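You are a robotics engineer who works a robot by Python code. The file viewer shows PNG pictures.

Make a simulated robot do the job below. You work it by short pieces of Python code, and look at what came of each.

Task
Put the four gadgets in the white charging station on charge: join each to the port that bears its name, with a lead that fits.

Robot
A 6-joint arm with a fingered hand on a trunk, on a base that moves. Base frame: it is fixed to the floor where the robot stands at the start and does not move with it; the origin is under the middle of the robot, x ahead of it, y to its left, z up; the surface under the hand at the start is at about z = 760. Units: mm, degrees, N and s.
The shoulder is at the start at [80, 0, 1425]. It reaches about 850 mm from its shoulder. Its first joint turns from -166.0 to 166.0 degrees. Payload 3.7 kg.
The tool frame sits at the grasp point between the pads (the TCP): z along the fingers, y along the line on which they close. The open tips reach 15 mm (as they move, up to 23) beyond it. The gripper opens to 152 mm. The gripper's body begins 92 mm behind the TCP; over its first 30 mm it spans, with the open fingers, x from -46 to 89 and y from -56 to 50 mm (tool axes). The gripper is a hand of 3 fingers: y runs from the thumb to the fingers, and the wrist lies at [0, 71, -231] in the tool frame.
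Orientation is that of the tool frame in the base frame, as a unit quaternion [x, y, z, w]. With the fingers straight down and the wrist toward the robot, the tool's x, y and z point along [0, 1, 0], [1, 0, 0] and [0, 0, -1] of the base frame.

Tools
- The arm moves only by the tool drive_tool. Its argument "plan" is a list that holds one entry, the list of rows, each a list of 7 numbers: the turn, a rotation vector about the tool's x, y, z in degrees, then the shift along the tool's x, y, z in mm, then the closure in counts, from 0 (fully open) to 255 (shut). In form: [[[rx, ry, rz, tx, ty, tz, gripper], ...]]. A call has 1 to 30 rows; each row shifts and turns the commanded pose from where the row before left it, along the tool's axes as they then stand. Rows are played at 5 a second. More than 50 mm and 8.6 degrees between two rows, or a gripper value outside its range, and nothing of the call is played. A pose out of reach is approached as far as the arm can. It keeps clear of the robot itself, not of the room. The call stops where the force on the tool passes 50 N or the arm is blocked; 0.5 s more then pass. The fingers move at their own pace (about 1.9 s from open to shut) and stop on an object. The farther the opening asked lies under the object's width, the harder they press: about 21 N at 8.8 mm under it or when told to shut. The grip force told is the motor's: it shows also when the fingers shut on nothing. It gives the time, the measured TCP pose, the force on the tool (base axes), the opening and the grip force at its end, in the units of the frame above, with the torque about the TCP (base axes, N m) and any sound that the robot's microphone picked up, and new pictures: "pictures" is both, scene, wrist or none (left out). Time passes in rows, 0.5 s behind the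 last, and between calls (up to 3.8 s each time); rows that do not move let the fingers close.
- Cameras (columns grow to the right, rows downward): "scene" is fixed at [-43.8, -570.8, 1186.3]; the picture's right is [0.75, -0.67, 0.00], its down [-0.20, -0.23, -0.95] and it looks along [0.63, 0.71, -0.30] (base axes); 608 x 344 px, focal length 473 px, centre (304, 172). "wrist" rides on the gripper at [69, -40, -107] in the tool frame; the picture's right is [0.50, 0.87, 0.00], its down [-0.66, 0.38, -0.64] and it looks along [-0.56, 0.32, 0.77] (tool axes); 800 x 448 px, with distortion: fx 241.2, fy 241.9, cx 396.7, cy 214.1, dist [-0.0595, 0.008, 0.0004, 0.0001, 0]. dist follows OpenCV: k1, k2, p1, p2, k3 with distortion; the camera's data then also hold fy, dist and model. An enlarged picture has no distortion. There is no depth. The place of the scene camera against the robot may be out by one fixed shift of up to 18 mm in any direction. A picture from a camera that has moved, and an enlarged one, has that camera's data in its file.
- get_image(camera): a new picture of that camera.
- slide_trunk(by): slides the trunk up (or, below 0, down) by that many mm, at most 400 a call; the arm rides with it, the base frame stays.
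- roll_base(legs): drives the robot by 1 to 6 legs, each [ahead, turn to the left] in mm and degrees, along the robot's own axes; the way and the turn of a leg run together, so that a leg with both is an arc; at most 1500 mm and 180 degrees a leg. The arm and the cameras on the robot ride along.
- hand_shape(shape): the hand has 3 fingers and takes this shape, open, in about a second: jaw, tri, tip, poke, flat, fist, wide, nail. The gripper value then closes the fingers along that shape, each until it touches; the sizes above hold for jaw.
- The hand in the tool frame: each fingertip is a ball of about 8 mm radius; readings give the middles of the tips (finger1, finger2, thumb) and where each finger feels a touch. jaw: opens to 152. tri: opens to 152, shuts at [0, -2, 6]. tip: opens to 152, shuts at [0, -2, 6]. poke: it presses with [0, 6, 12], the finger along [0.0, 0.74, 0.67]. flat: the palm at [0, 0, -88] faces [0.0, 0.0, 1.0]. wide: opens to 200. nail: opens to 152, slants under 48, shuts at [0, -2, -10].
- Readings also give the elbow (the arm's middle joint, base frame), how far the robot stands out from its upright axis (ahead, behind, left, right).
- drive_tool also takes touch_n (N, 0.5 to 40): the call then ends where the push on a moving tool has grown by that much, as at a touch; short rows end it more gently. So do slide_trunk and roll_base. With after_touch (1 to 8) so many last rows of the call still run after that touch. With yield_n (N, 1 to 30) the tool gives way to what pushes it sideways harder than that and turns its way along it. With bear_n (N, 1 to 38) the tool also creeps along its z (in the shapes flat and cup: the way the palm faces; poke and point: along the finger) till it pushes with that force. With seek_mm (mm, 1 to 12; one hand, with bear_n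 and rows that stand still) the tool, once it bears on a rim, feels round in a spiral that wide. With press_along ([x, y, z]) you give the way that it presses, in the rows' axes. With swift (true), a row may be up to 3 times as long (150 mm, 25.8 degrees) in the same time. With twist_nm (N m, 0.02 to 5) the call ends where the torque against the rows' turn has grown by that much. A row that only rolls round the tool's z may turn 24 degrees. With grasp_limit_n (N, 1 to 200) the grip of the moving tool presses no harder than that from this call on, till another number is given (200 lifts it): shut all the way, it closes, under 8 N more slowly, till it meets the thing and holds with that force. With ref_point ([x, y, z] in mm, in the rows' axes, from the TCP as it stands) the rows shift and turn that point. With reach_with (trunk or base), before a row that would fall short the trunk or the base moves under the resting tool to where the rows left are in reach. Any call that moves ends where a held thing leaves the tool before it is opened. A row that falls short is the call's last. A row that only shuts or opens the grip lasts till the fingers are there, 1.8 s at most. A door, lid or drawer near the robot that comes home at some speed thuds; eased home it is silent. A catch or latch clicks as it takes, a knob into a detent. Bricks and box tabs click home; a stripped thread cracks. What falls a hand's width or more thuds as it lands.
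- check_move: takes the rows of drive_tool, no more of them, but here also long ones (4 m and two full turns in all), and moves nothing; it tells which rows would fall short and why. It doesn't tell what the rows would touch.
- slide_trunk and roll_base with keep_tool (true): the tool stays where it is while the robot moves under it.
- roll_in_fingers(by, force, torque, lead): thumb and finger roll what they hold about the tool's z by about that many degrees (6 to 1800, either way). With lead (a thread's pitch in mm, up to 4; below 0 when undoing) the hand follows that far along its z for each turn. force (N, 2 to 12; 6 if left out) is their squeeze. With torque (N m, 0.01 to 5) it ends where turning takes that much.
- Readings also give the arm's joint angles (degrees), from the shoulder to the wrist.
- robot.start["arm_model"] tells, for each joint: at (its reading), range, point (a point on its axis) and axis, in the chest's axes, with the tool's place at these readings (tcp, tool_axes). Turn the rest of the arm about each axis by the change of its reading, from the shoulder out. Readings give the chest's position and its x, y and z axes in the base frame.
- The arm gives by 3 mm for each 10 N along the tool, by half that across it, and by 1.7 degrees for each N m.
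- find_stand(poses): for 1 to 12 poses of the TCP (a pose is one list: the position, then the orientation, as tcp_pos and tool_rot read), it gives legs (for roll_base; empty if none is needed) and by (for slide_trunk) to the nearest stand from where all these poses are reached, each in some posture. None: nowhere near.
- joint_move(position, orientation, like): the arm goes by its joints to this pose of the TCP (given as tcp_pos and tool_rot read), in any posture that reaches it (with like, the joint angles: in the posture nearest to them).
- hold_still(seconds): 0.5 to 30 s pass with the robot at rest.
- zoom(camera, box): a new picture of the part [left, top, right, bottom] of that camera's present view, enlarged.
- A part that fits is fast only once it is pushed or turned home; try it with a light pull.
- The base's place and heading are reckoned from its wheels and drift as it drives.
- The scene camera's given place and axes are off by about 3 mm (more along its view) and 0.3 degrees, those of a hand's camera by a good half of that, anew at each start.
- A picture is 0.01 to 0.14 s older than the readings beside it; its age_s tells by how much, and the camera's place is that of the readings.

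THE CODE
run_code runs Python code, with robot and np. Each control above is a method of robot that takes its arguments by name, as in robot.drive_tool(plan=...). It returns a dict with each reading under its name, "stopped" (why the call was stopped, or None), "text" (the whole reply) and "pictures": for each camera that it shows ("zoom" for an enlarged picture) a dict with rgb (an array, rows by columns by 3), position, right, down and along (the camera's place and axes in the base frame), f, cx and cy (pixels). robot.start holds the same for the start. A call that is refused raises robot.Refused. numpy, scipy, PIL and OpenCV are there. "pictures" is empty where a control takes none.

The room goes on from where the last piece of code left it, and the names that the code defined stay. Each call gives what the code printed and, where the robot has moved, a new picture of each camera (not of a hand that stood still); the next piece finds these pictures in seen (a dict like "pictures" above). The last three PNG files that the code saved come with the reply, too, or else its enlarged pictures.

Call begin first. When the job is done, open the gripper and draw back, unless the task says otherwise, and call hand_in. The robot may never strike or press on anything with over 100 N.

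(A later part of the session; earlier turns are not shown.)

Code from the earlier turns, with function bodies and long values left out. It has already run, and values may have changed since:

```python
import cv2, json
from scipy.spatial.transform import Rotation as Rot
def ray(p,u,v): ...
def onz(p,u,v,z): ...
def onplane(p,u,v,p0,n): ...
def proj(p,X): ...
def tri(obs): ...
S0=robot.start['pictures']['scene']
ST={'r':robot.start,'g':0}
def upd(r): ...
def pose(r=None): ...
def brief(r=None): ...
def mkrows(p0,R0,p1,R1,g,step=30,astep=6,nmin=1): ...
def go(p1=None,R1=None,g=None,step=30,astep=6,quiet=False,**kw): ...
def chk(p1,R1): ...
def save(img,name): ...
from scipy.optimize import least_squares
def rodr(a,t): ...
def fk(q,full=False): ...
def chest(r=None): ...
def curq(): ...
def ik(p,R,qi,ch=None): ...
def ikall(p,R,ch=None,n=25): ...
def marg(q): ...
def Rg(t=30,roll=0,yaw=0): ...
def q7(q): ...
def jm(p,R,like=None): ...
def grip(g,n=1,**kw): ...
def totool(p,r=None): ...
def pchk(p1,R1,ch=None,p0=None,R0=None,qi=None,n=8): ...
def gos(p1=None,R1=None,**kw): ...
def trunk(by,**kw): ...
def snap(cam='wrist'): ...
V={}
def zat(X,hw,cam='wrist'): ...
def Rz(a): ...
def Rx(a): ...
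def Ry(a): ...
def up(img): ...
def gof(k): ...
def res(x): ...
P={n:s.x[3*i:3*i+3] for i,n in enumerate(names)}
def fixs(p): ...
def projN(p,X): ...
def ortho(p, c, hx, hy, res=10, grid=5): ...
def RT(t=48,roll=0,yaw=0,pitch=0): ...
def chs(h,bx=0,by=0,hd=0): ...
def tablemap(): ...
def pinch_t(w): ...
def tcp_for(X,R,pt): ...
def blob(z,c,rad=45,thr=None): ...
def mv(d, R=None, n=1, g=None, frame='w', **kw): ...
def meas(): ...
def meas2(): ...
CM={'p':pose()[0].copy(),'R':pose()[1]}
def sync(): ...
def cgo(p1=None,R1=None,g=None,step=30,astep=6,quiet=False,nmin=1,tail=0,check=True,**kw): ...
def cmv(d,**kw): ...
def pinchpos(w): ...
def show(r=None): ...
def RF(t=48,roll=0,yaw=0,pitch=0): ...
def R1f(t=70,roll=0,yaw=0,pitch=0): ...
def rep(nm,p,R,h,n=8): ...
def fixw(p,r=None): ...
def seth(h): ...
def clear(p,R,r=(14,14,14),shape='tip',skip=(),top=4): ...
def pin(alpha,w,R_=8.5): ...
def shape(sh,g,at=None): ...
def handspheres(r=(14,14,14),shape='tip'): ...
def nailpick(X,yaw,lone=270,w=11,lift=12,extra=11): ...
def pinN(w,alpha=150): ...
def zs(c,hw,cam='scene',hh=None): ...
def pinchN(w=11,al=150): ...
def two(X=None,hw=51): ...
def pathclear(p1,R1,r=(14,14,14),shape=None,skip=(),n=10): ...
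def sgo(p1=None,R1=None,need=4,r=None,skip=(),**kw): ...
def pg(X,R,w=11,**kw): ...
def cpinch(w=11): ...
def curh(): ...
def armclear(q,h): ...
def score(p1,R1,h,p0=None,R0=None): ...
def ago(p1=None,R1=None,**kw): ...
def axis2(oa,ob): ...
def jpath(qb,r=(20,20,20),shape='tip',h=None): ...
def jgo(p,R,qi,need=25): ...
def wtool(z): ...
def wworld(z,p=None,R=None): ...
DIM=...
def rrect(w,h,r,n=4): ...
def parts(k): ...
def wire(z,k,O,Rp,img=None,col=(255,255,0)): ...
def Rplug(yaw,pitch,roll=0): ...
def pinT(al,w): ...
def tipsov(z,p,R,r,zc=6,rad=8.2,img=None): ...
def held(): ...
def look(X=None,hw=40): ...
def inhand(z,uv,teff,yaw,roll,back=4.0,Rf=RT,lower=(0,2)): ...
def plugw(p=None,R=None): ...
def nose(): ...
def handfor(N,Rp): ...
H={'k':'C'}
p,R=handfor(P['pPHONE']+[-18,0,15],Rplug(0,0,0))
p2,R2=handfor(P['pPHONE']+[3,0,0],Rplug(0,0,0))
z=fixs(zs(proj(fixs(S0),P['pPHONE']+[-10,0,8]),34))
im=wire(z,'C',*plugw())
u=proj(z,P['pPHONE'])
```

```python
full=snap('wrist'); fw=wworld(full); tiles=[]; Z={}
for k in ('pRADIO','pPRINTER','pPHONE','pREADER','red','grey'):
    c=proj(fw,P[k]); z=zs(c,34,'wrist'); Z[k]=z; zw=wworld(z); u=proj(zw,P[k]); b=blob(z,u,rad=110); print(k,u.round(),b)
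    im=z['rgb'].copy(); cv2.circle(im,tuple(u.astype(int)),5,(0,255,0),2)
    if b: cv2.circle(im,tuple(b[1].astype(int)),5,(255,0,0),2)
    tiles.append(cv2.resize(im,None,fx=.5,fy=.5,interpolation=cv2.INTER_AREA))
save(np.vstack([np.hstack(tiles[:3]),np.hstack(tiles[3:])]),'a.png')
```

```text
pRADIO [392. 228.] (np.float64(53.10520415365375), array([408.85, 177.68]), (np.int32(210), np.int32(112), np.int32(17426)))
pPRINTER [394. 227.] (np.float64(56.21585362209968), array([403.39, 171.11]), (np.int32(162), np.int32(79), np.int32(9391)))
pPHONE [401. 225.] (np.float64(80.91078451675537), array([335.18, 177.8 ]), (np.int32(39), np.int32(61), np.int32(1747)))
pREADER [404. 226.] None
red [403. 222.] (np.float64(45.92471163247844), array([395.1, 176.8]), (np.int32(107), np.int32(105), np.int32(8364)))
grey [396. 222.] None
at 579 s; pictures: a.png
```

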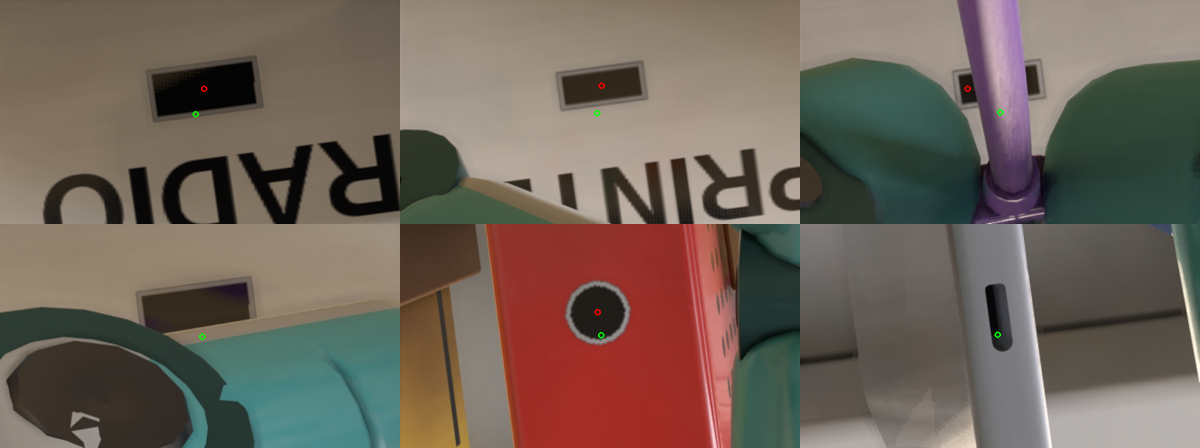

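```python
def locate(obs,sp=3.,sa=.5,apply=True):
    p0,R0=CM['p'],CM['R']
    def f(x):
        p=p0+x[:3]; R=Rot.from_rotvec(np.radians(x[3:]))*R0; r=[]
        for z,X,uv in obs:
            zw=wworld(z,p,R); dep=(X-zw['position'])@zw['along']; r+=list((proj(zw,X)-uv)*dep/z['f']/.25)
        return np.r_[r,x[:3]/sp,x[3:]/sa]
    s=least_squares(f,np.zeros(6)); print('locate',s.x.round(2),'res mm',(s.fun[:-6]*.25).round(2))
    if apply: CM['p']=p0+s.x[:3]; CM['R']=Rot.from_rotvec(np.radians(s.x[3:]))*R0
    return s.x
x=locate([(Z[k],P[k],np.array(uv)) for k,uv in dict(pRADIO=(408.85,177.7),pPRINTER=(403.4,171.1),pPHONE=(398.5,169.5),red=(395.1,176.8),grey=(398,186)).items()])
print(CM['p'],pose()[0],np.degrees((pose()[1]*CM['R'].inv()).as_rotvec()))
z=fixs(zs(proj(fixs(S0),P['pPHONE']+[-14,0,12]),25)); V['os']=z; im=wire(z,'C',*plugw())
for t in ST['r']['fingertips']:
    c=CM['p']+CM['R'].apply(t); u=proj(z,c); cv2.circle(im,tuple(u.astype(int)),int(z['f']*9/((c-z['position'])@z['along'])),(0,255,255),1)
save(cv2.resize(im,None,fx=1.5,fy=1.5,interpolation=cv2.INTER_CUBIC),'b.png');save(cv2.resize(z['rgb'],None,fx=1.5,fy=1.5,interpolation=cv2.INTER_CUBIC),'c.png')
z=wworld(zs([397,185],34,'wrist')); V['w']=z; save(wire(z,'C',*plugw()),'a.png')
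```

```text
locate [ 1.98 -0.26  2.97 -0.07  0.05  0.07] res mm [ 0.07  0.03 -0.03  0.12 -0.03  0.04 -0.09  0.08  0.08 -0.25]
[599.39 -48.56 806.88] [599.5 -50.1 805.5] [ 0.08 -0.33 -0.4 ]
at 579 s; pictures: b.png, c.png, a.png
```

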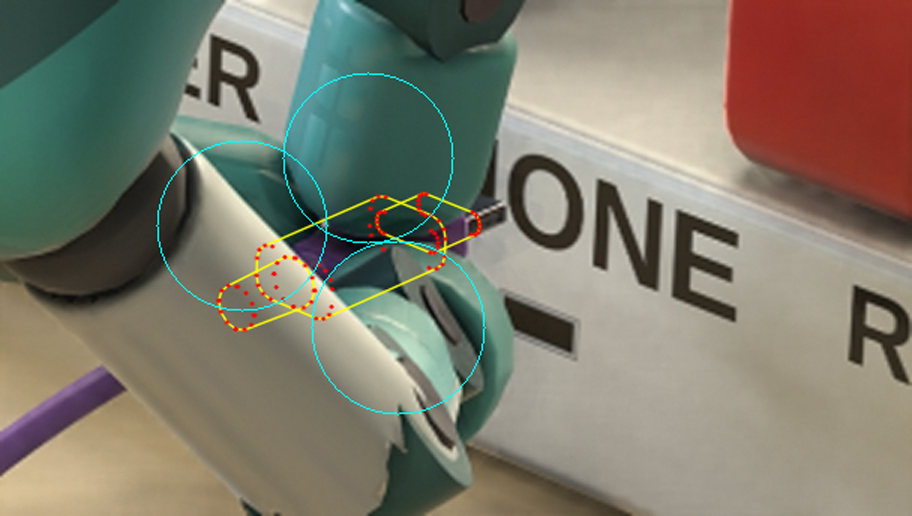

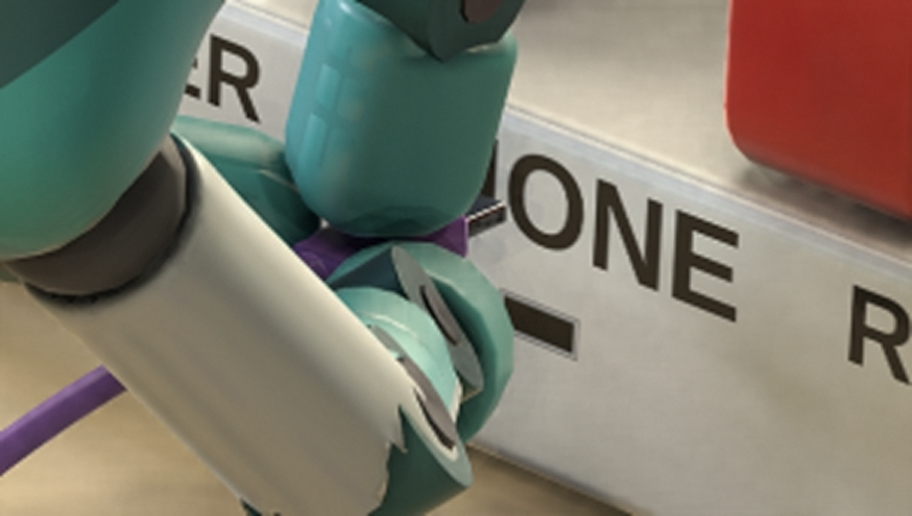

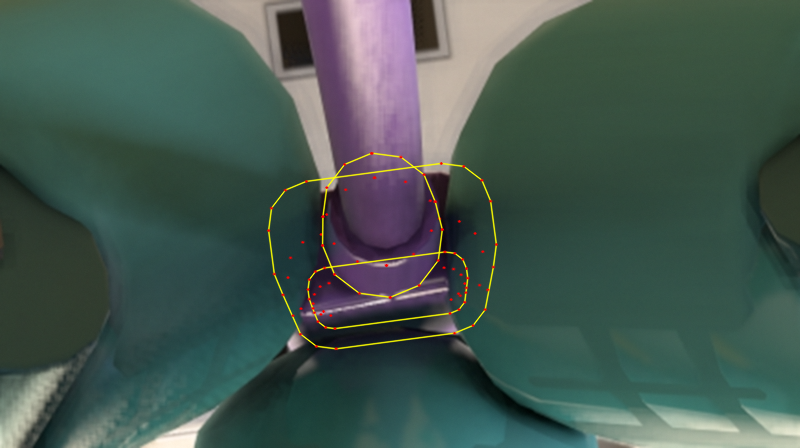

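```python
H['O'],H['R']=inhand(V['w'],(382,239),49,0.5,-8,back=-0.5)
im=wire(V['os'],'C',*plugw()); save(cv2.resize(im,None,fx=1.5,fy=1.5,interpolation=cv2.INTER_CUBIC),'c.png')
p,R=handfor(P['pPHONE']+[-6,0,0],Rplug(0,0,0)); print(p,CM['p'],clear(p,R,(12,6,13)))
cgo([CM['p'][0],p[1],p[2]],R,step=5,quiet=True); held()
cgo(p,R,step=3,tail=2,touch_n=2,quiet=True); show(); print(CM['p'])
z=fixs(zs(proj(fixs(S0),P['pPHONE']+[-6,0,4]),25)); V['os']=z; im=wire(z,'C',*plugw())
save(cv2.resize(np.vstack([z['rgb'][50:300],im[50:300]]),None,fx=1.5,fy=1.5,interpolation=cv2.INTER_CUBIC),'b.png')
z=wworld(zs([397,185],34,'wrist')); V['w']=z; save(wire(z,'C',*plugw()),'a.png')
```

```text
[604.91 -48.37 789.42] [599.39 -48.56 806.88] [(9.4, 'table', 'th0'), (10.3, 'table', 'th1'), (12.1, 'station', 'f20'), (12.8, 'table', 'f10')]
z [603.7, -48.7, 787.6] F [-0.08, -0.03, -0.31] w 14.2 gf 7.6 tips [[9.6, 5.7, 3.7], [-6.2, 2.8, 2.8], [-0.3, -13.9, 4.8]] touch [[8.9, 1.4, 5.0], [-2.4, 0.5, 10.3], [2.6, -8.3, 4.8]] 
[604.91 -48.37 789.42]
at 582 s; pictures: scene, wrist, c.png, b.png, a.png
```

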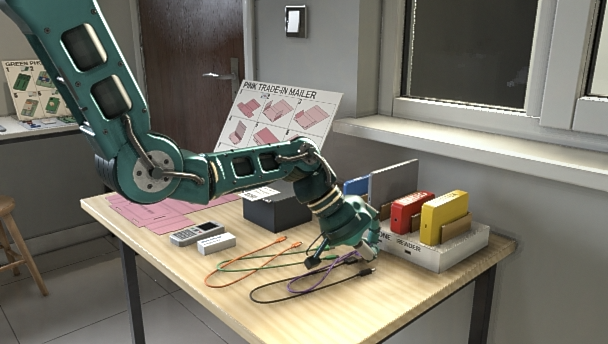

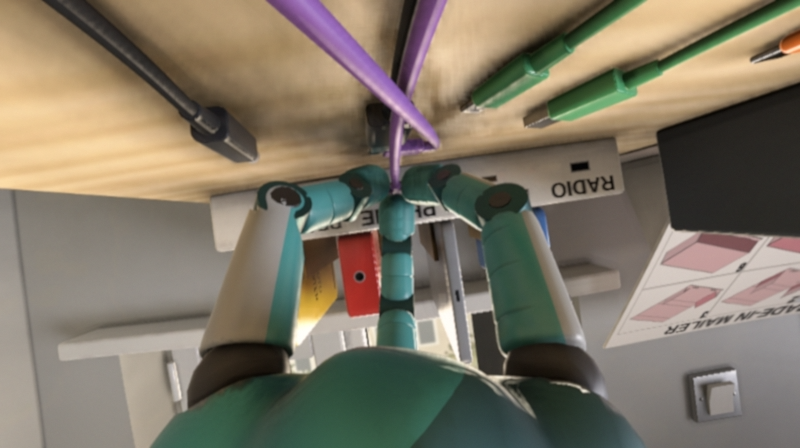

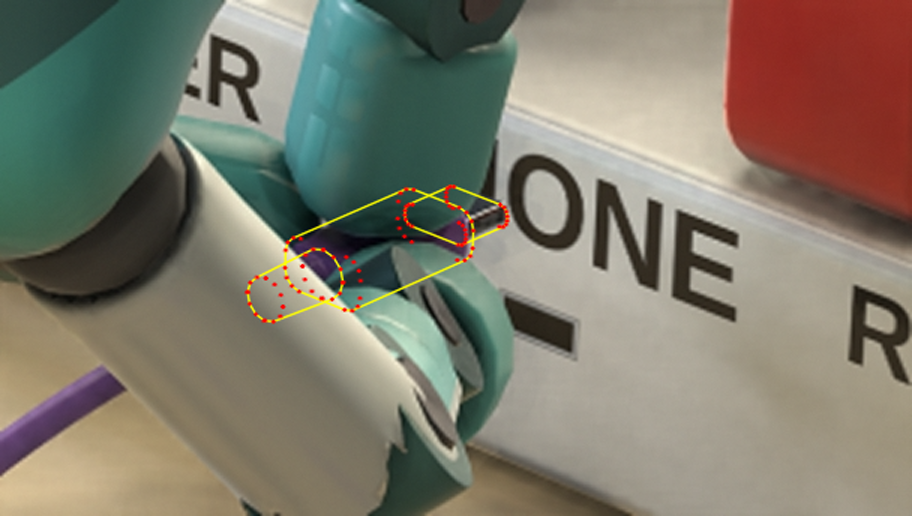

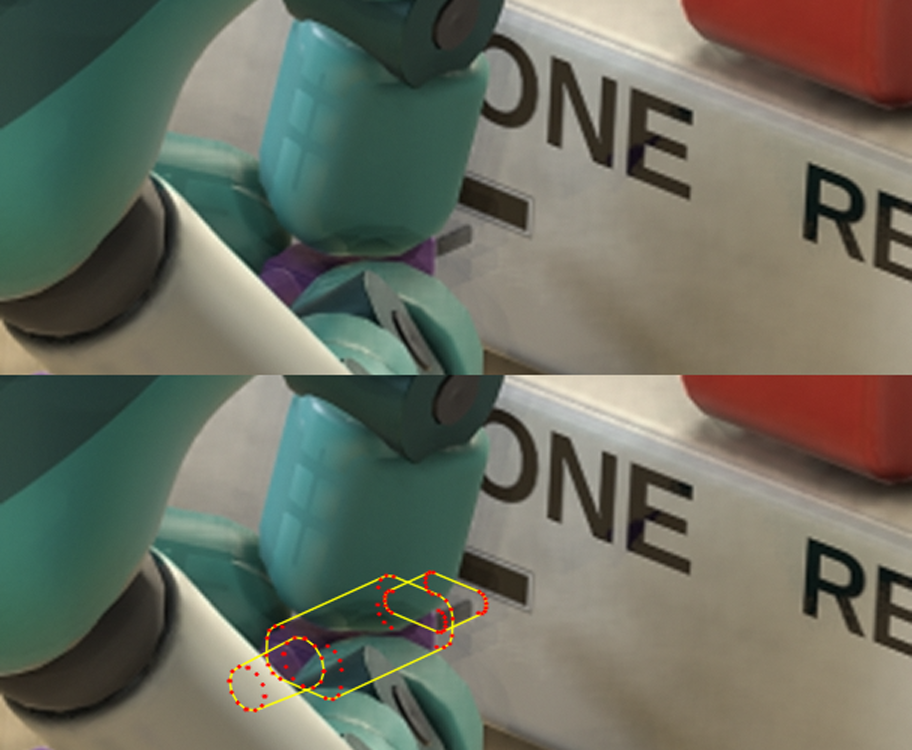

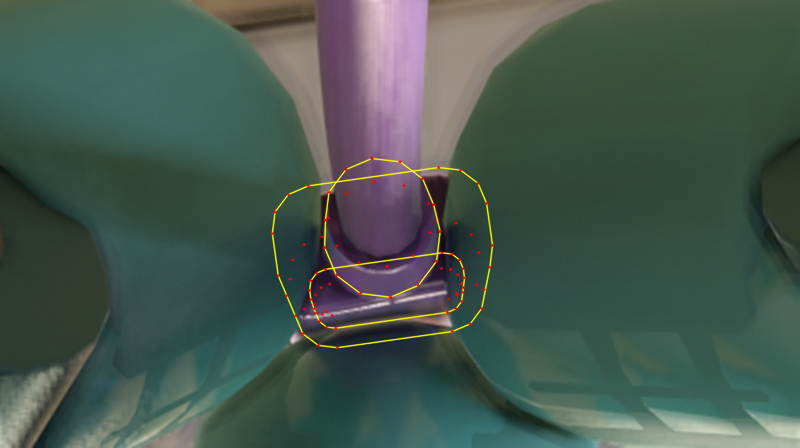

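```python
def reloc(keys,man={},apply=True,showit=True):
    fw=wworld(snap('wrist')); obs=[]; tiles=[]
    for k in keys:
        c=proj(fw,P[k]); z=zs(c,34,'wrist'); Z[k]=z; zw=wworld(z); u=proj(zw,P[k]); b=blob(z,u,rad=110)
        im=z['rgb'].copy(); cv2.circle(im,tuple(u.astype(int)),5,(0,255,0),2)
        if b and b[0]<130: cv2.circle(im,tuple(b[1].astype(int)),5,(255,0,0),2); obs.append((z,P[k],b[1]))
        print(k,u.round(),b and (b[1].round(1),[int(x) for x in b[2]]))
        tiles.append(im[74:374,250:550])
    if showit: save(np.hstack(tiles),'loc.png')
    if len(obs)>=2: return locate(obs,apply=apply)
reloc(['pRADIO','red','grey'],apply=False)
```

```text
pRADIO [392. 228.] (array([370.3, 232.1]), [216, 117, 18360])
red [402. 221.] (array([396.8, 225. ]), [108, 106, 8574])
grey [396. 221.] (array([383.1, 227.3]), [56, 136, 5137])
locate [-0.95  0.83 -0.31  0.14  0.13 -0.12] res mm [ 0.04  0.1  -0.11  0.12  0.08 -0.22]
at 582 s; pictures: loc.png
```

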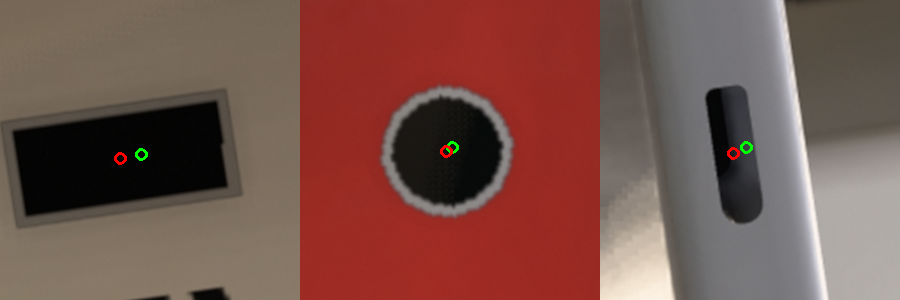

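```python
reloc(['pRADIO','red','grey'],showit=False)
p,R=handfor(P['pPHONE']+[-3,0,0.2],Rplug(0,0,0)); cgo(p,R,step=2,tail=1,quiet=True,touch_n=2); show()
def sview(X,hw=25,wirek=True):
    z=fixs(zs(proj(fixs(S0),X),hw)); V['os']=z; im=wire(z,H['k'],*plugw()) if wirek else z['rgb']
    return cv2.resize(np.vstack([z['rgb'][60:290],im[60:290]]),None,fx=1.5,fy=1.5,interpolation=cv2.INTER_CUBIC)
save(sview(P['pPHONE']+[-6,0,2]),'c.png')
p0=CM['p'].copy(); r=cmv([7,0,0],step=.7,touch_n=2.5,quiet=True); show(); print(r['text']); print(pose()[0]-p0)
save(sview(P['pPHONE']+[-6,0,2]),'b.png')
z=wworld(zs([397,185],34,'wrist')); V['w']=z; save(wire(z,'C',*plugw()),'a.png')
```

```text
pRADIO [392. 228.] (array([370.3, 232.1]), [216, 117, 18371])
red [402. 221.] (array([396.8, 225. ]), [108, 106, 8572])
grey [396. 221.] (array([383.1, 227.3]), [56, 136, 5129])
locate [-0.95  0.83 -0.31  0.14  0.13 -0.12] res mm [ 0.04  0.1  -0.11  0.12  0.08 -0.22]
z [607.6, -48.1, 786.7] F [1.0, -0.1, -0.2] w 15.1 gf 7.3 tips [[9.6, 5.7, 3.7], [-4.7, 3.8, 1.8], [-0.3, -13.9, 4.8]] touch [[8.1, 1.2, 5.3], [-2.5, -0.1, 9.5], [2.9, -7.5, 4.5]] 
z [612.2, -49.4, 786.3] F [-0.6, 0.5, -0.4] w 13.6 gf 7.8 tips [[10.7, 5.5, 4.6], [-4.7, 3.8, 1.8], [-0.3, -13.9, 4.8]] touch [[8.1, 1.3, 5.1], [-2.0, 0.3, 10.3], [3.8, -7.6, 5.1]] stopped in row 10: the force on the tool changed by as much as was asked; the commanded pose now lies on the row's line, as far along as the tool got
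clock: 586.2
tcp_pos: [612.2, -49.4, 786.3]
tool_rot: [0.271, 0.866, 0.167, 0.385]
wrist_force: [-0.6, 0.5, -0.4]
wrist_torque: [-0.03, 0.01, 0.01]
grip_width: 13.6
grip_force: 7.8
shape: tip
fingertips: [[10.7, 5.5, 4.6], [-4.7, 3.8, 1.8], [-0.3, -13.9, 4.8]]
touch: [[8.1, 1.3, 5.1], [-2.0, 0.3, 10.3], [3.8, -7.6, 5.1]]
joint angles: [1.8, 14.8, 0.0, 73.1, -28.7, -65.9, -37.3]
elbow: [200.6, -2.6, 1019.8]
joints allow a turn about the tool's z of: [240.0, -80.0]
trunk travel left (down, up): [-698.0, 142.0]
robot x, y, heading: [0.6, -2.8, 0.2]
stands out: [632.0, 268.0, 304.0, 304.0]
chest position: [-1.1, -0.1, 1337.8]
chest axes: [[1.0, 0.0, 0.0001], [0.0, 1.0, 0.0], [-0.0001, 0.0, 1.0]]
stopped in row 10: the force on the tool changed by as much as was asked; the commanded pose now lies on the row's line, as far along as the tool got
[ 4.29 -1.03 -3.32]
at 587 s; pictures: scene, wrist, c.png, b.png, a.png
```

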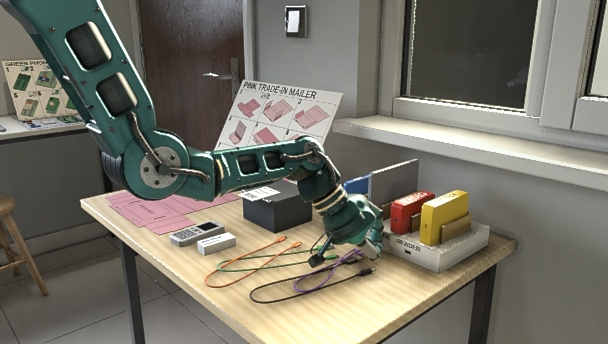

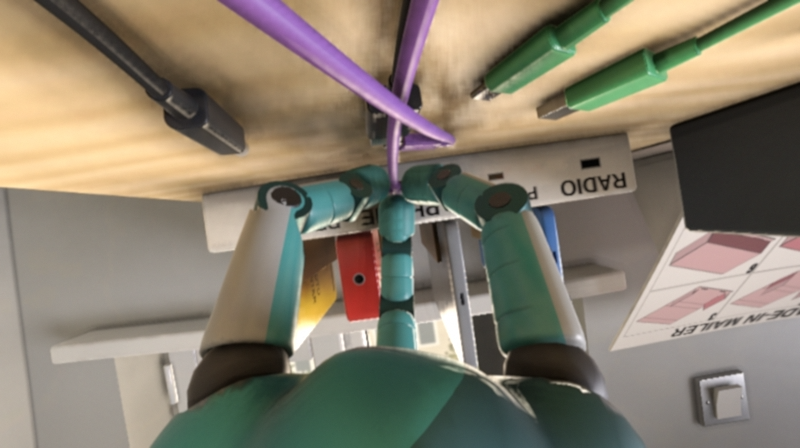

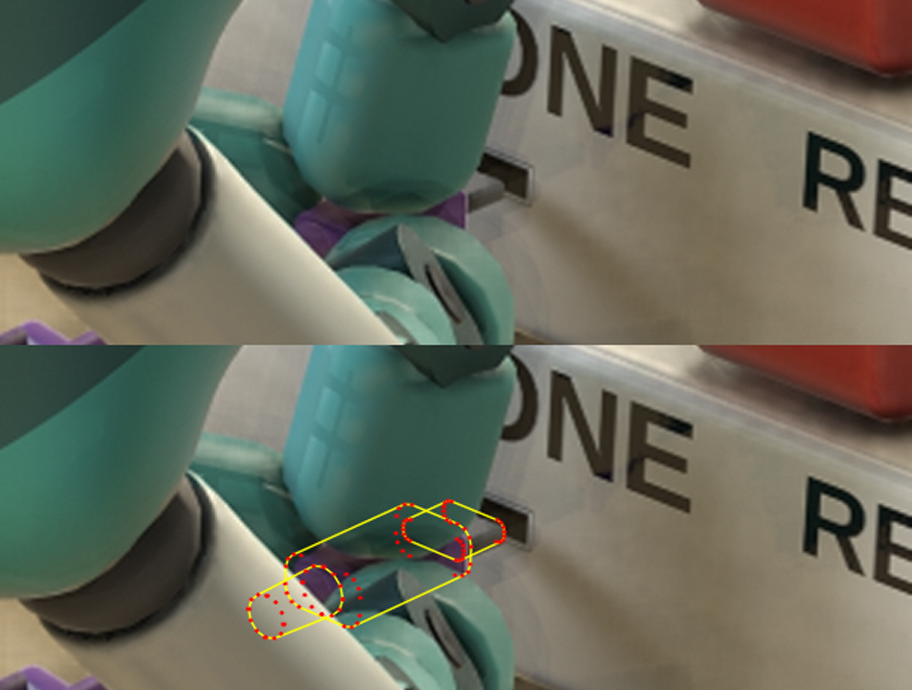

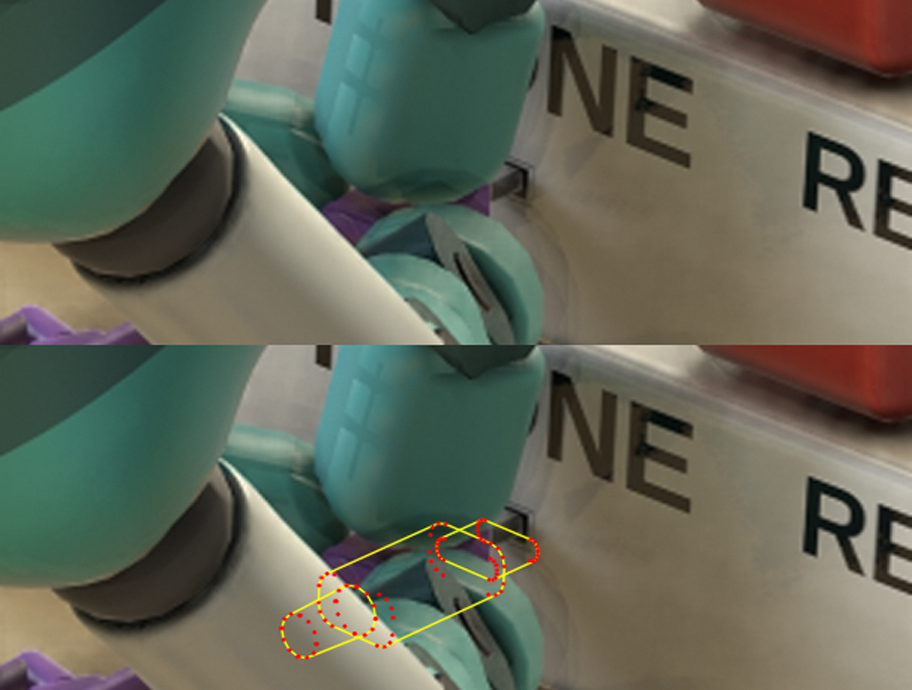

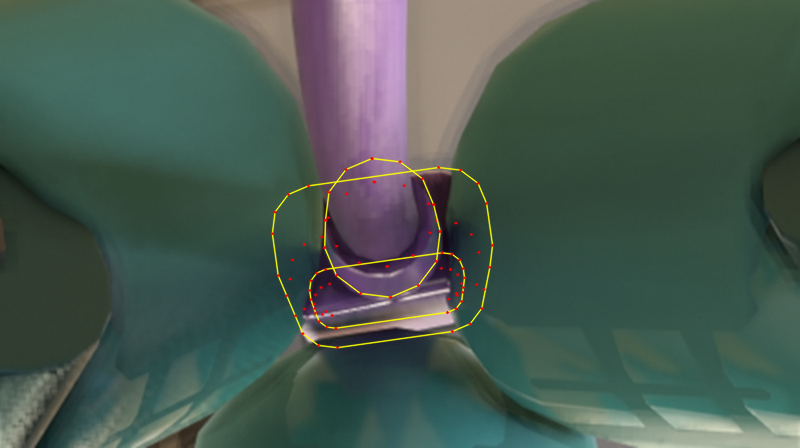

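```python
reloc(['pRADIO','red','grey'],showit=False); print('nose',nose()-P['pPHONE'])
ims=[]
def sv2(X,hw=25):
    z=fixs(zs(proj(fixs(S0),X),hw)); return cv2.resize(z['rgb'][100:240,230:440],None,fx=2,fy=2,interpolation=cv2.INTER_CUBIC)
for i in range(3):
    r=cmv([.7,0,0],tail=3,quiet=True); show(); ims.append(sv2(P['pPHONE']+[-6,0,2]))
    if r['stopped'] or r['mean force'][0]<-3.5: break
save(np.hstack(ims),'b.png')
z=wworld(zs([397,185],34,'wrist')); V['w']=z; save(wire(z,'C',*plugw()),'a.png')
```

```text
pRADIO [392. 227.] (array([358.2, 186.5]), [226, 122, 19931])
red [402. 221.] (array([377.4, 172.4]), [114, 112, 9542])
grey [395. 220.] (array([371.5, 179.2]), [59, 142, 5783])
locate [-0.33  1.    2.9   0.    0.3   0.1 ] res mm [ 0.08  0.06 -0.01  0.18 -0.06 -0.23]
nose [ 0.95 -0.18 -0.26]
z [612.7, -49.2, 786.4] F [-2.04, 0.29, -0.07] w 14.4 gf 7.2 tips [[9.7, 6.0, 4.1], [-4.7, 3.8, 1.8], [-0.3, -13.9, 4.8]] touch [[8.0, 0.9, 5.1], None, [3.3, -8.1, 4.6]] 
z [611.9, -49.0, 787.3] F [-3.02, -0.01, -0.08] w 14.4 gf 8.1 tips [[9.7, 6.0, 4.1], [-4.7, 3.8, 1.8], [-0.3, -13.9, 4.8]] touch [[7.7, 1.0, 5.0], [-1.2, 0.7, 9.6], [2.8, -8.2, 4.1]] 
z [611.8, -49.1, 787.2] F [-3.23, -0.01, -0.18] w 13.8 gf 7.6 tips [[10.4, 5.6, 4.9], [-4.7, 3.8, 1.8], [0.0, -13.5, 5.1]] touch [[8.1, 1.4, 4.9], None, [2.6, -7.8, 4.8]]
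at 590 s; pictures: scene, wrist, b.png, a.png
```

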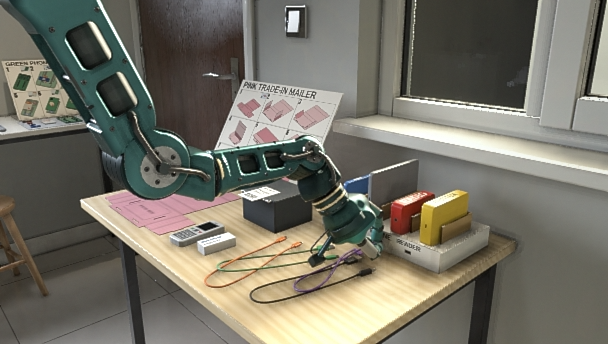

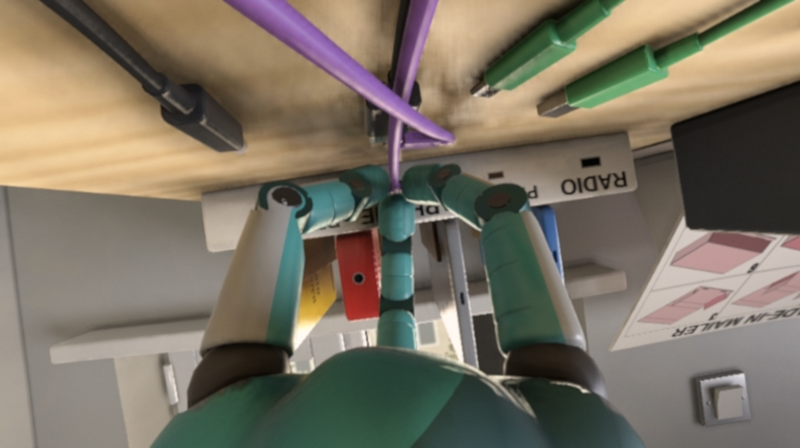

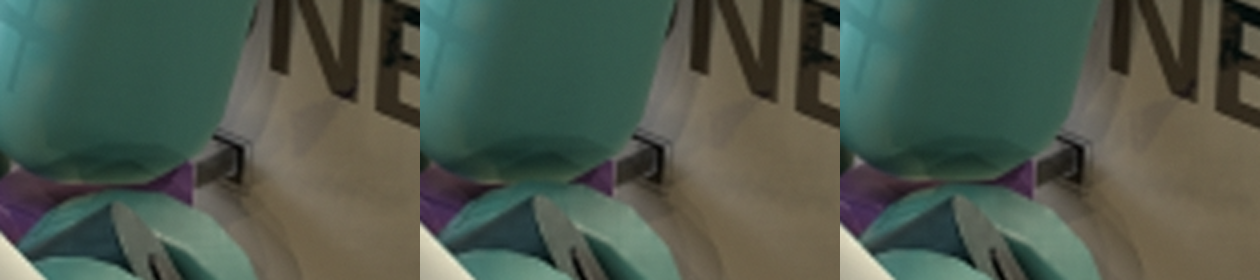

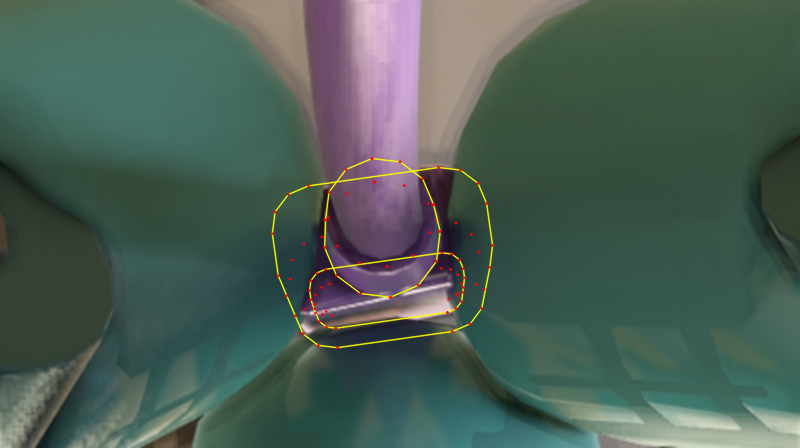

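```python
def avgz(c,hw,cam='scene',n=4):
    zz=[zs(c,hw,cam) for i in range(n)]; z=dict(zz[0]); z['rgb']=np.mean([q['rgb'].astype(np.float32) for q in zz],0); return z
def face(z,C,hy=10,hz=7,res=40,gain=2.,x=None):
    ys=C[1]+hy-(np.arange(int(2*hy*res))+.5)/res; zz=C[2]+hz-(np.arange(int(2*hz*res))+.5)/res
    X=np.stack(np.broadcast_arrays(C[0] if x is None else x,ys[None,:],zz[:,None]),-1).astype(float)
    uv=projN(z,X).astype(np.float32); im=cv2.remap(z['rgb'].astype(np.float32),uv[...,0],uv[...,1],cv2.INTER_CUBIC)
    im=np.clip(im*gain,0,255).astype(np.uint8); ov=im.copy()
    for g in np.arange(-hy,hy+.1): cv2.line(ov,(int((hy-g)*res),0),(int((hy-g)*res),im.shape[0]),(0,255,255) if g else (255,0,0),1)
    for g in np.arange(-hz,hz+.1): cv2.line(ov,(0,int((hz-g)*res)),(im.shape[1],int((hz-g)*res)),(0,255,255) if g else (255,0,0),1)
    return cv2.addWeighted(im,.8,ov,.2,0)
cmv([-.9,0,0],tail=3,quiet=True); show()
z=fixs(avgz(proj(fixs(S0),P['pPHONE']),50)); a=face(z,P['pPHONE'])
cmv([-3,0,0],step=1,tail=3,quiet=True); show()
z=fixs(avgz(proj(fixs(S0),P['pPHONE']),50)); b=face(z,P['pPHONE'])
save(np.hstack([a,b]),'b.png')
z=wworld(zs([397,185],34,'wrist')); V['w']=z; save(np.clip(z['rgb']*1.8,0,255),'a.png')
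```

```text
z [611.7, -49.0, 787.5] F [-2.11, 0.34, -0.14] w 14.7 gf 7.8 tips [[10.5, 6.1, 4.3], [-3.7, 2.5, 1.0], [0.0, -13.5, 5.1]] touch [[8.4, 1.9, 5.3], None, [3.2, -8.5, 5.7]] 
z [609.2, -50.1, 787.6] F [0.1, 0.03, 0.08] w 14.7 gf 7.7 tips [[10.1, 6.3, 4.4], [-4.3, 2.9, 1.2], [0.0, -13.5, 5.1]] touch [[7.5, 1.1, 4.6], None, [3.0, -7.8, 4.7]]
at 593 s; pictures: scene, wrist, b.png, a.png
```

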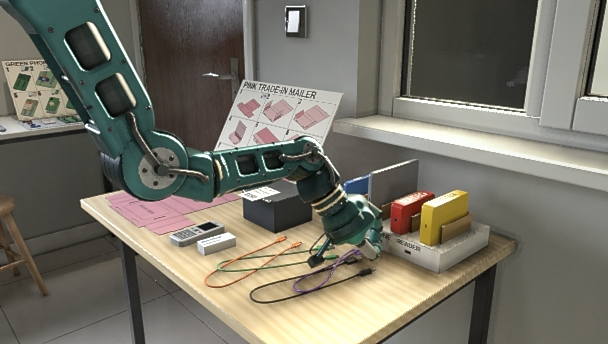

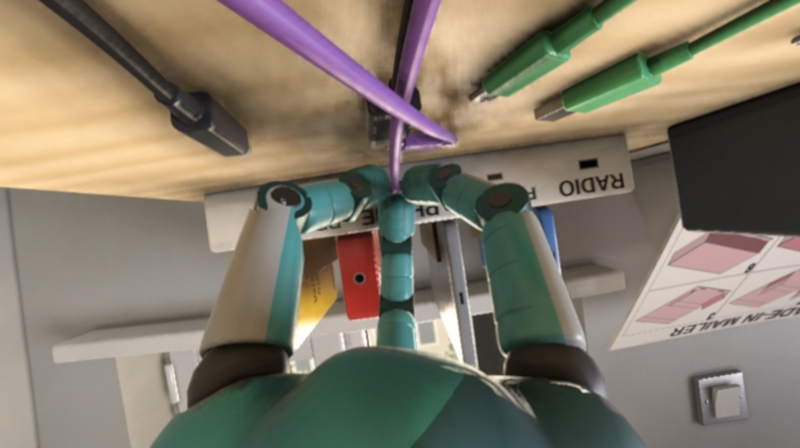

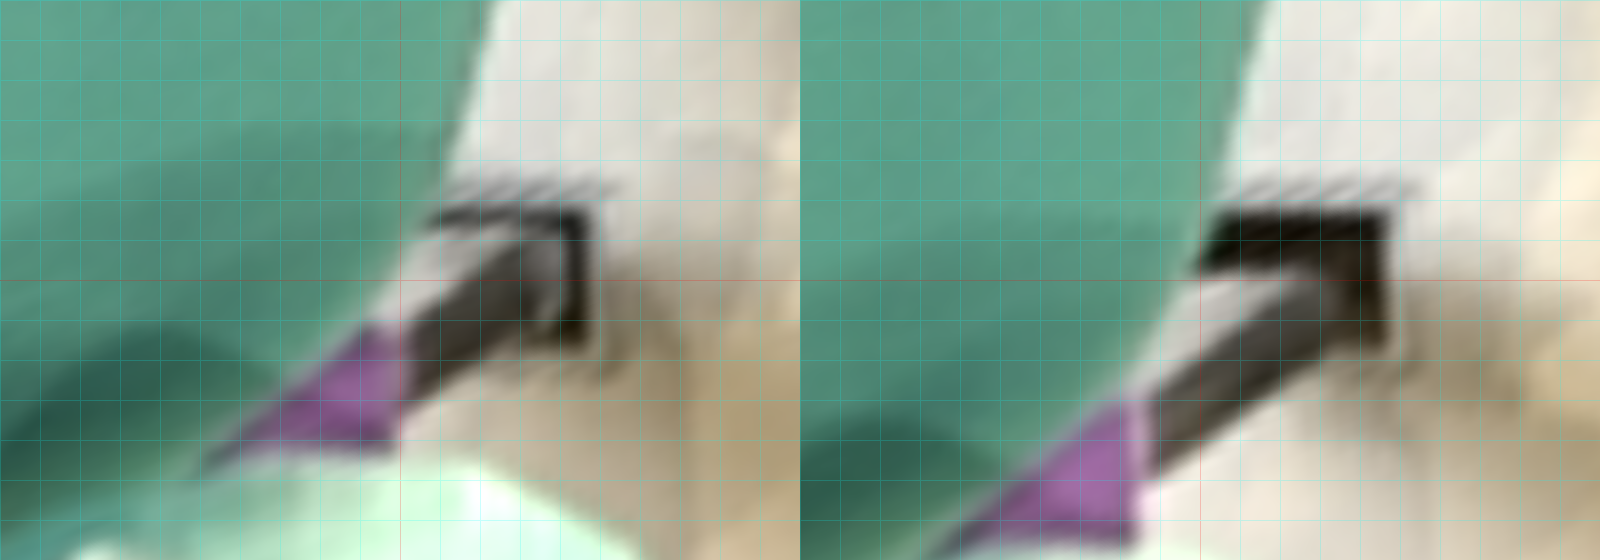

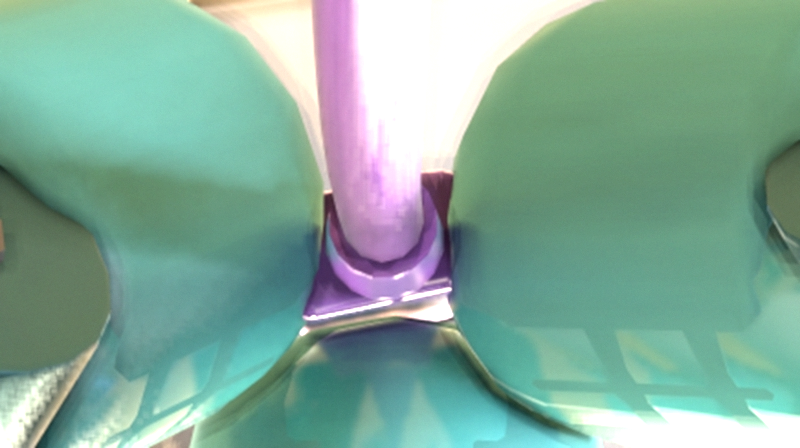

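```python
N=nose(); R=Rx(2.5)*CM['R']; p=N+Rx(2.5).apply(CM['p']-N)
cgo(p,R,quiet=True,tail=1)
cmv([2.2,0,0],step=1,tail=3,quiet=True); show()
grip(255,4,grasp_limit_n=12); show()
ims=[sv2(P['pPHONE']+[-6,0,2])]
if not ST['r']['stopped']:
  for i in range(3):
    r=cmv([1.0,0,0],tail=3,quiet=True); show(); ims.append(sv2(P['pPHONE']+[-6,0,2]))
    if r['stopped'] or r['mean force'][0]<-7: break
save(np.hstack(ims),'b.png')
z=wworld(zs([397,185],34,'wrist')); V['w']=z; save(np.clip(z['rgb']*1.5,0,255),'a.png')
```

```text
z [611.9, -50.0, 789.5] F [-2.36, -0.19, -0.25] w 14.0 gf 7.7 tips [[10.1, 6.3, 4.4], [-4.3, 2.9, 1.2], [0.0, -13.5, 5.1]] touch [[7.5, 1.4, 5.1], None, [2.6, -7.7, 5.0]] 
z [612.0, -50.1, 789.7] F [-1.89, -0.24, 0.72] w 14.0 gf 11.4 tips [[10.1, 6.3, 4.4], [-3.6, 1.6, 0.5], [0.0, -13.5, 5.1]] touch [[8.4, 0.8, 5.2], [-0.9, -0.4, 8.1], [3.1, -7.6, 5.6]] 
z [612.6, -49.5, 788.4] F [-2.7, -0.18, 0.64] w 14.6 gf 12.0 tips [[10.1, 6.3, 4.4], [-3.6, 1.6, 0.5], [0.0, -13.5, 5.1]] touch [[7.5, 0.7, 4.6], [-1.1, 0.2, 7.8], [3.1, -7.8, 5.2]] 
z [612.8, -49.5, 788.2] F [-3.35, -0.01, 1.22] w 14.0 gf 12.1 tips [[10.1, 6.3, 4.4], [-3.6, 1.6, 0.5], [0.0, -13.5, 5.1]] touch [[8.0, 0.9, 5.2], [-1.9, 0.3, 9.0], [3.3, -8.1, 4.9]] 
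z [613.3, -50.3, 787.9] F [-3.89, 0.65, 1.67] w 14.2 gf 11.4 tips [[10.1, 6.3, 4.4], [-3.6, 1.6, 0.5], [0.0, -13.5, 5.1]] touch [[7.6, 0.9, 5.0], [-1.9, -0.1, 8.1], [3.3, -8.1, 4.6]]
at 601 s; pictures: scene, wrist, b.png, a.png
```

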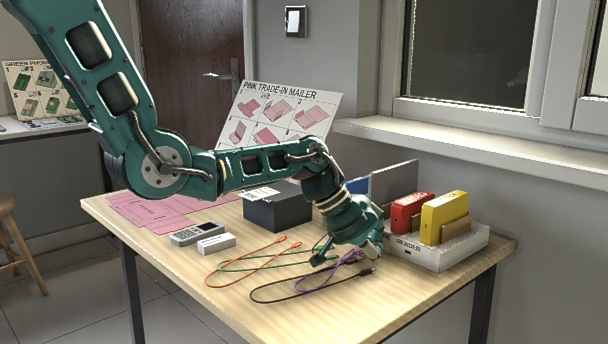

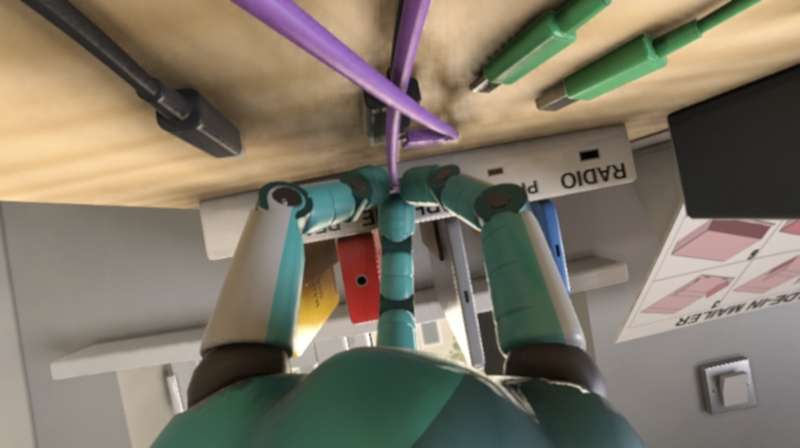

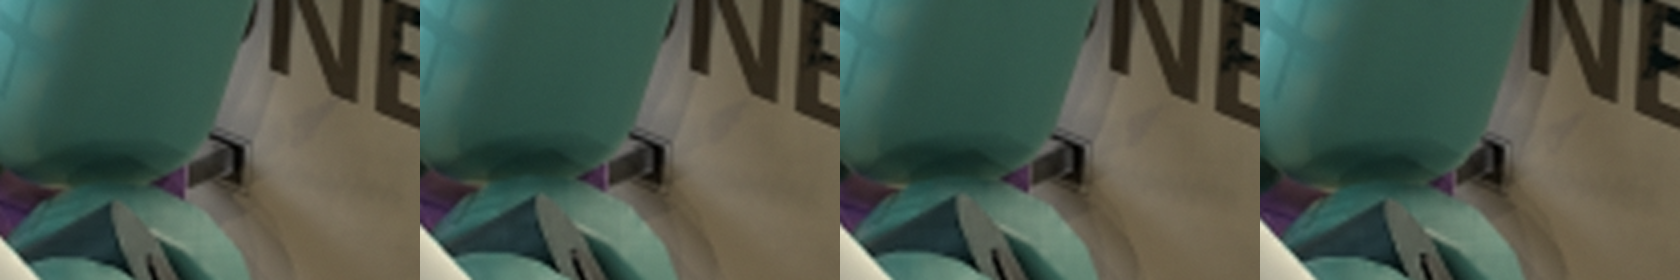

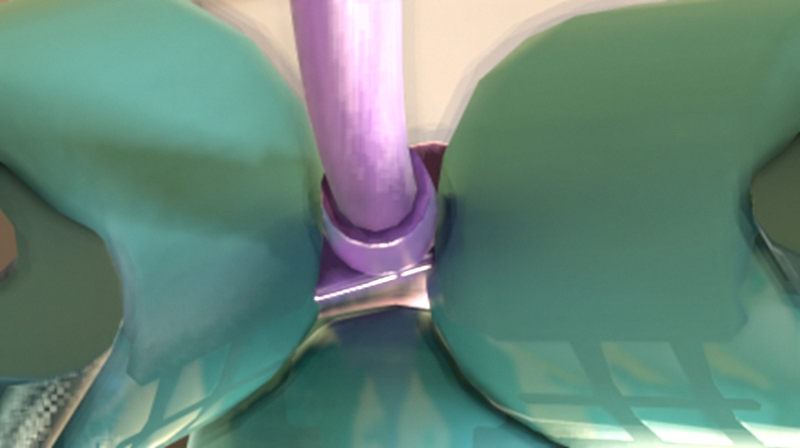

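```python
z=fixs(avgz(proj(fixs(S0),P['pPHONE']),50)); a=face(z,P['pPHONE'])
grip(250,2,grasp_limit_n=7); show()
cmv([-6,0,0.5],step=1.5,tail=3,quiet=True); show()
z=fixs(avgz(proj(fixs(S0),P['pPHONE']),50)); b=face(z,P['pPHONE'])
save(np.hstack([a,b]),'b.png')
z=wworld(zs([397,185],34,'wrist')); V['w']=z; save(np.clip(z['rgb']*1.5,0,255),'a.png')
```

```text
z [613.8, -51.3, 787.3] F [-3.53, 0.05, 0.76] w 14.0 gf 7.7 tips [[10.1, 6.3, 4.4], [-5.2, 3.5, 1.9], [0.0, -13.5, 5.1]] touch [[7.8, 1.1, 5.8], [-2.1, 0.3, 8.9], [3.5, -7.6, 5.1]] 
z [609.5, -50.1, 788.9] F [0.1, 0.22, -0.13] w 14.6 gf 3.1 tips [[10.7, 5.6, 4.9], [-9.3, 5.4, 4.4], [0.4, -13.7, 4.9]] touch [[10.3, 0.5, 6.2], None, [3.2, -8.4, 5.2]]
at 604 s; pictures: scene, wrist, b.png, a.png
```

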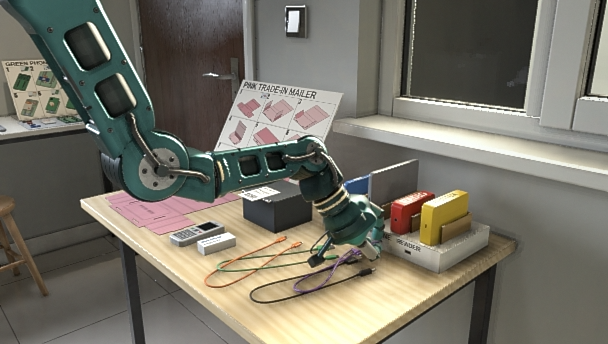

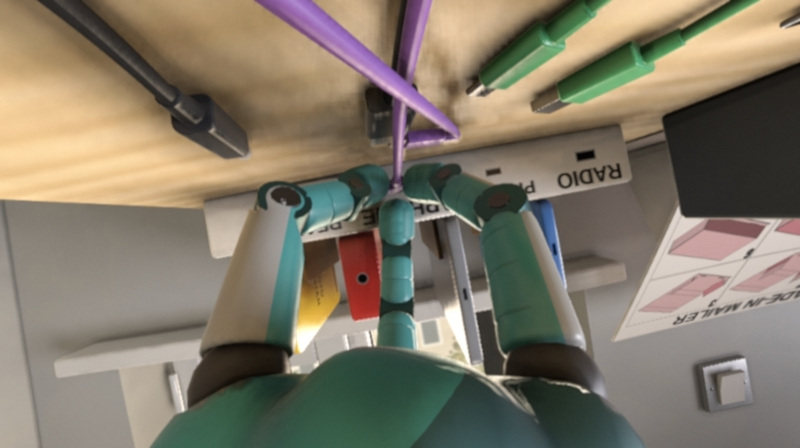

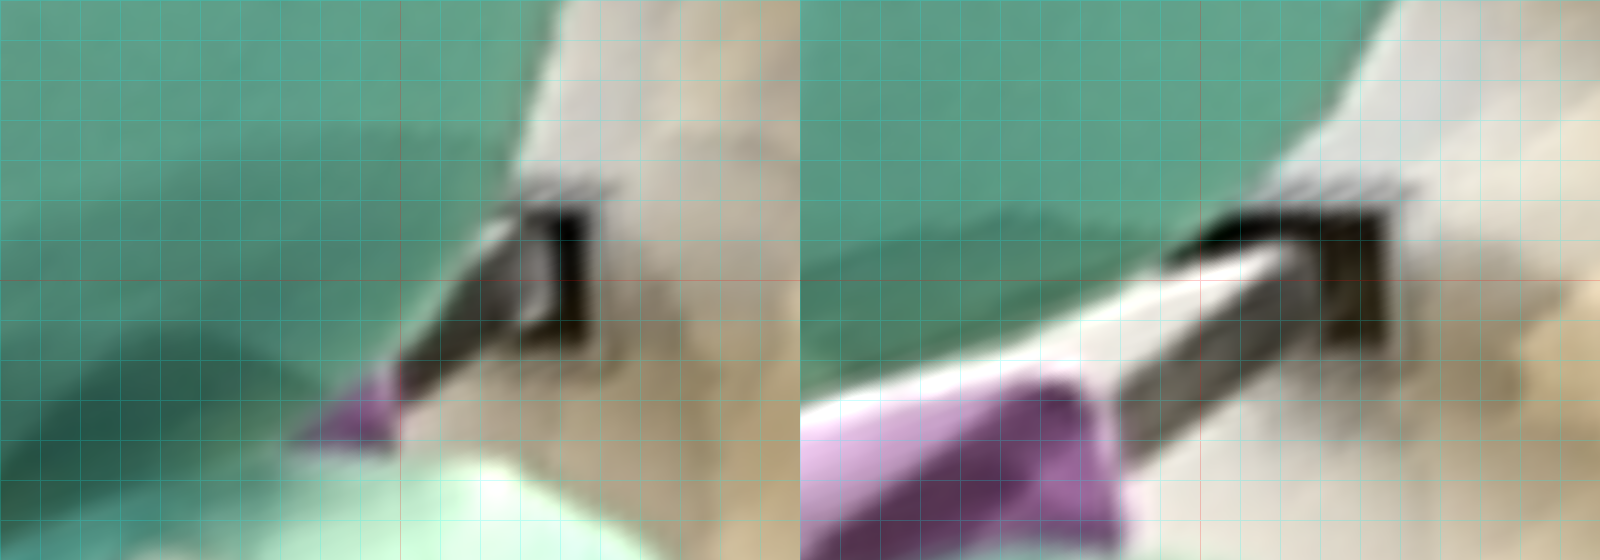

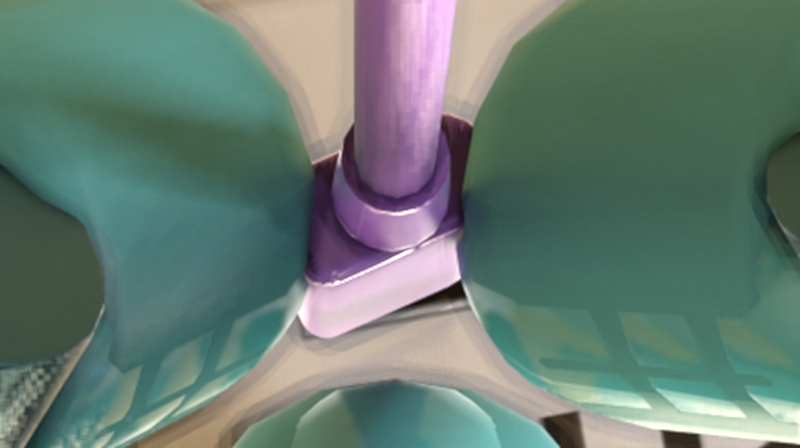

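```python
grip(255,2,grasp_limit_n=4); show()
sgo([585,-55,797],RT(49,10,0,0),step=10,astep=3,need=2); show(); held()
sgo([545,-130,797],RT(49,12,-25,-4),step=12,astep=4); show(); held()
look()
im,z=tablemap(); save(im,'map.png')
```

```text
z [609.4, -50.1, 788.9] F [-0.03, 0.13, -0.23] w 14.6 gf 3.2 tips [[10.7, 5.6, 4.9], [-9.3, 5.4, 4.4], [0.4, -13.7, 4.9]] touch [[10.1, -0.1, 7.1], None, [4.0, -8.7, 6.2]] 
z [584.8, -56.4, 795.9] F [0.5, -0.2, -0.2] w 14.6 gf 3.2 tips [[10.7, 5.6, 4.9], [-9.3, 5.4, 4.4], [0.4, -13.7, 4.9]] touch [[10.2, 0.3, 7.2], None, [4.9, -8.8, 6.3]] 
z [569.9, -85.4, 796.0] F [-0.1, -0.2, -0.3] w 4.6 gf 0.0 tips [[8.0, 4.9, 5.8], [-8.5, 4.9, 5.7], [0.3, -10.5, 6.7]] touch None stopped in row 5: the held thing left the tool; the commanded pose is now the measured one
Traceback (most recent call last):
  File "code130", line 3, in <module>
    sgo([545,-130,797],RT(49,12,-25,-4),step=12,astep=4); show(); held()
                                                                  ~~~~^^
  File "code116", line 3, in held
    if r['stopped']: raise Exception(r['stopped'])
                     ^^^^^^^^^^^^^^^^^^^^^^^^^^^^^
Exception: stopped in row 5: the held thing left the tool; the commanded pose is now the measured one
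at 607 s; pictures: scene, wrist
```

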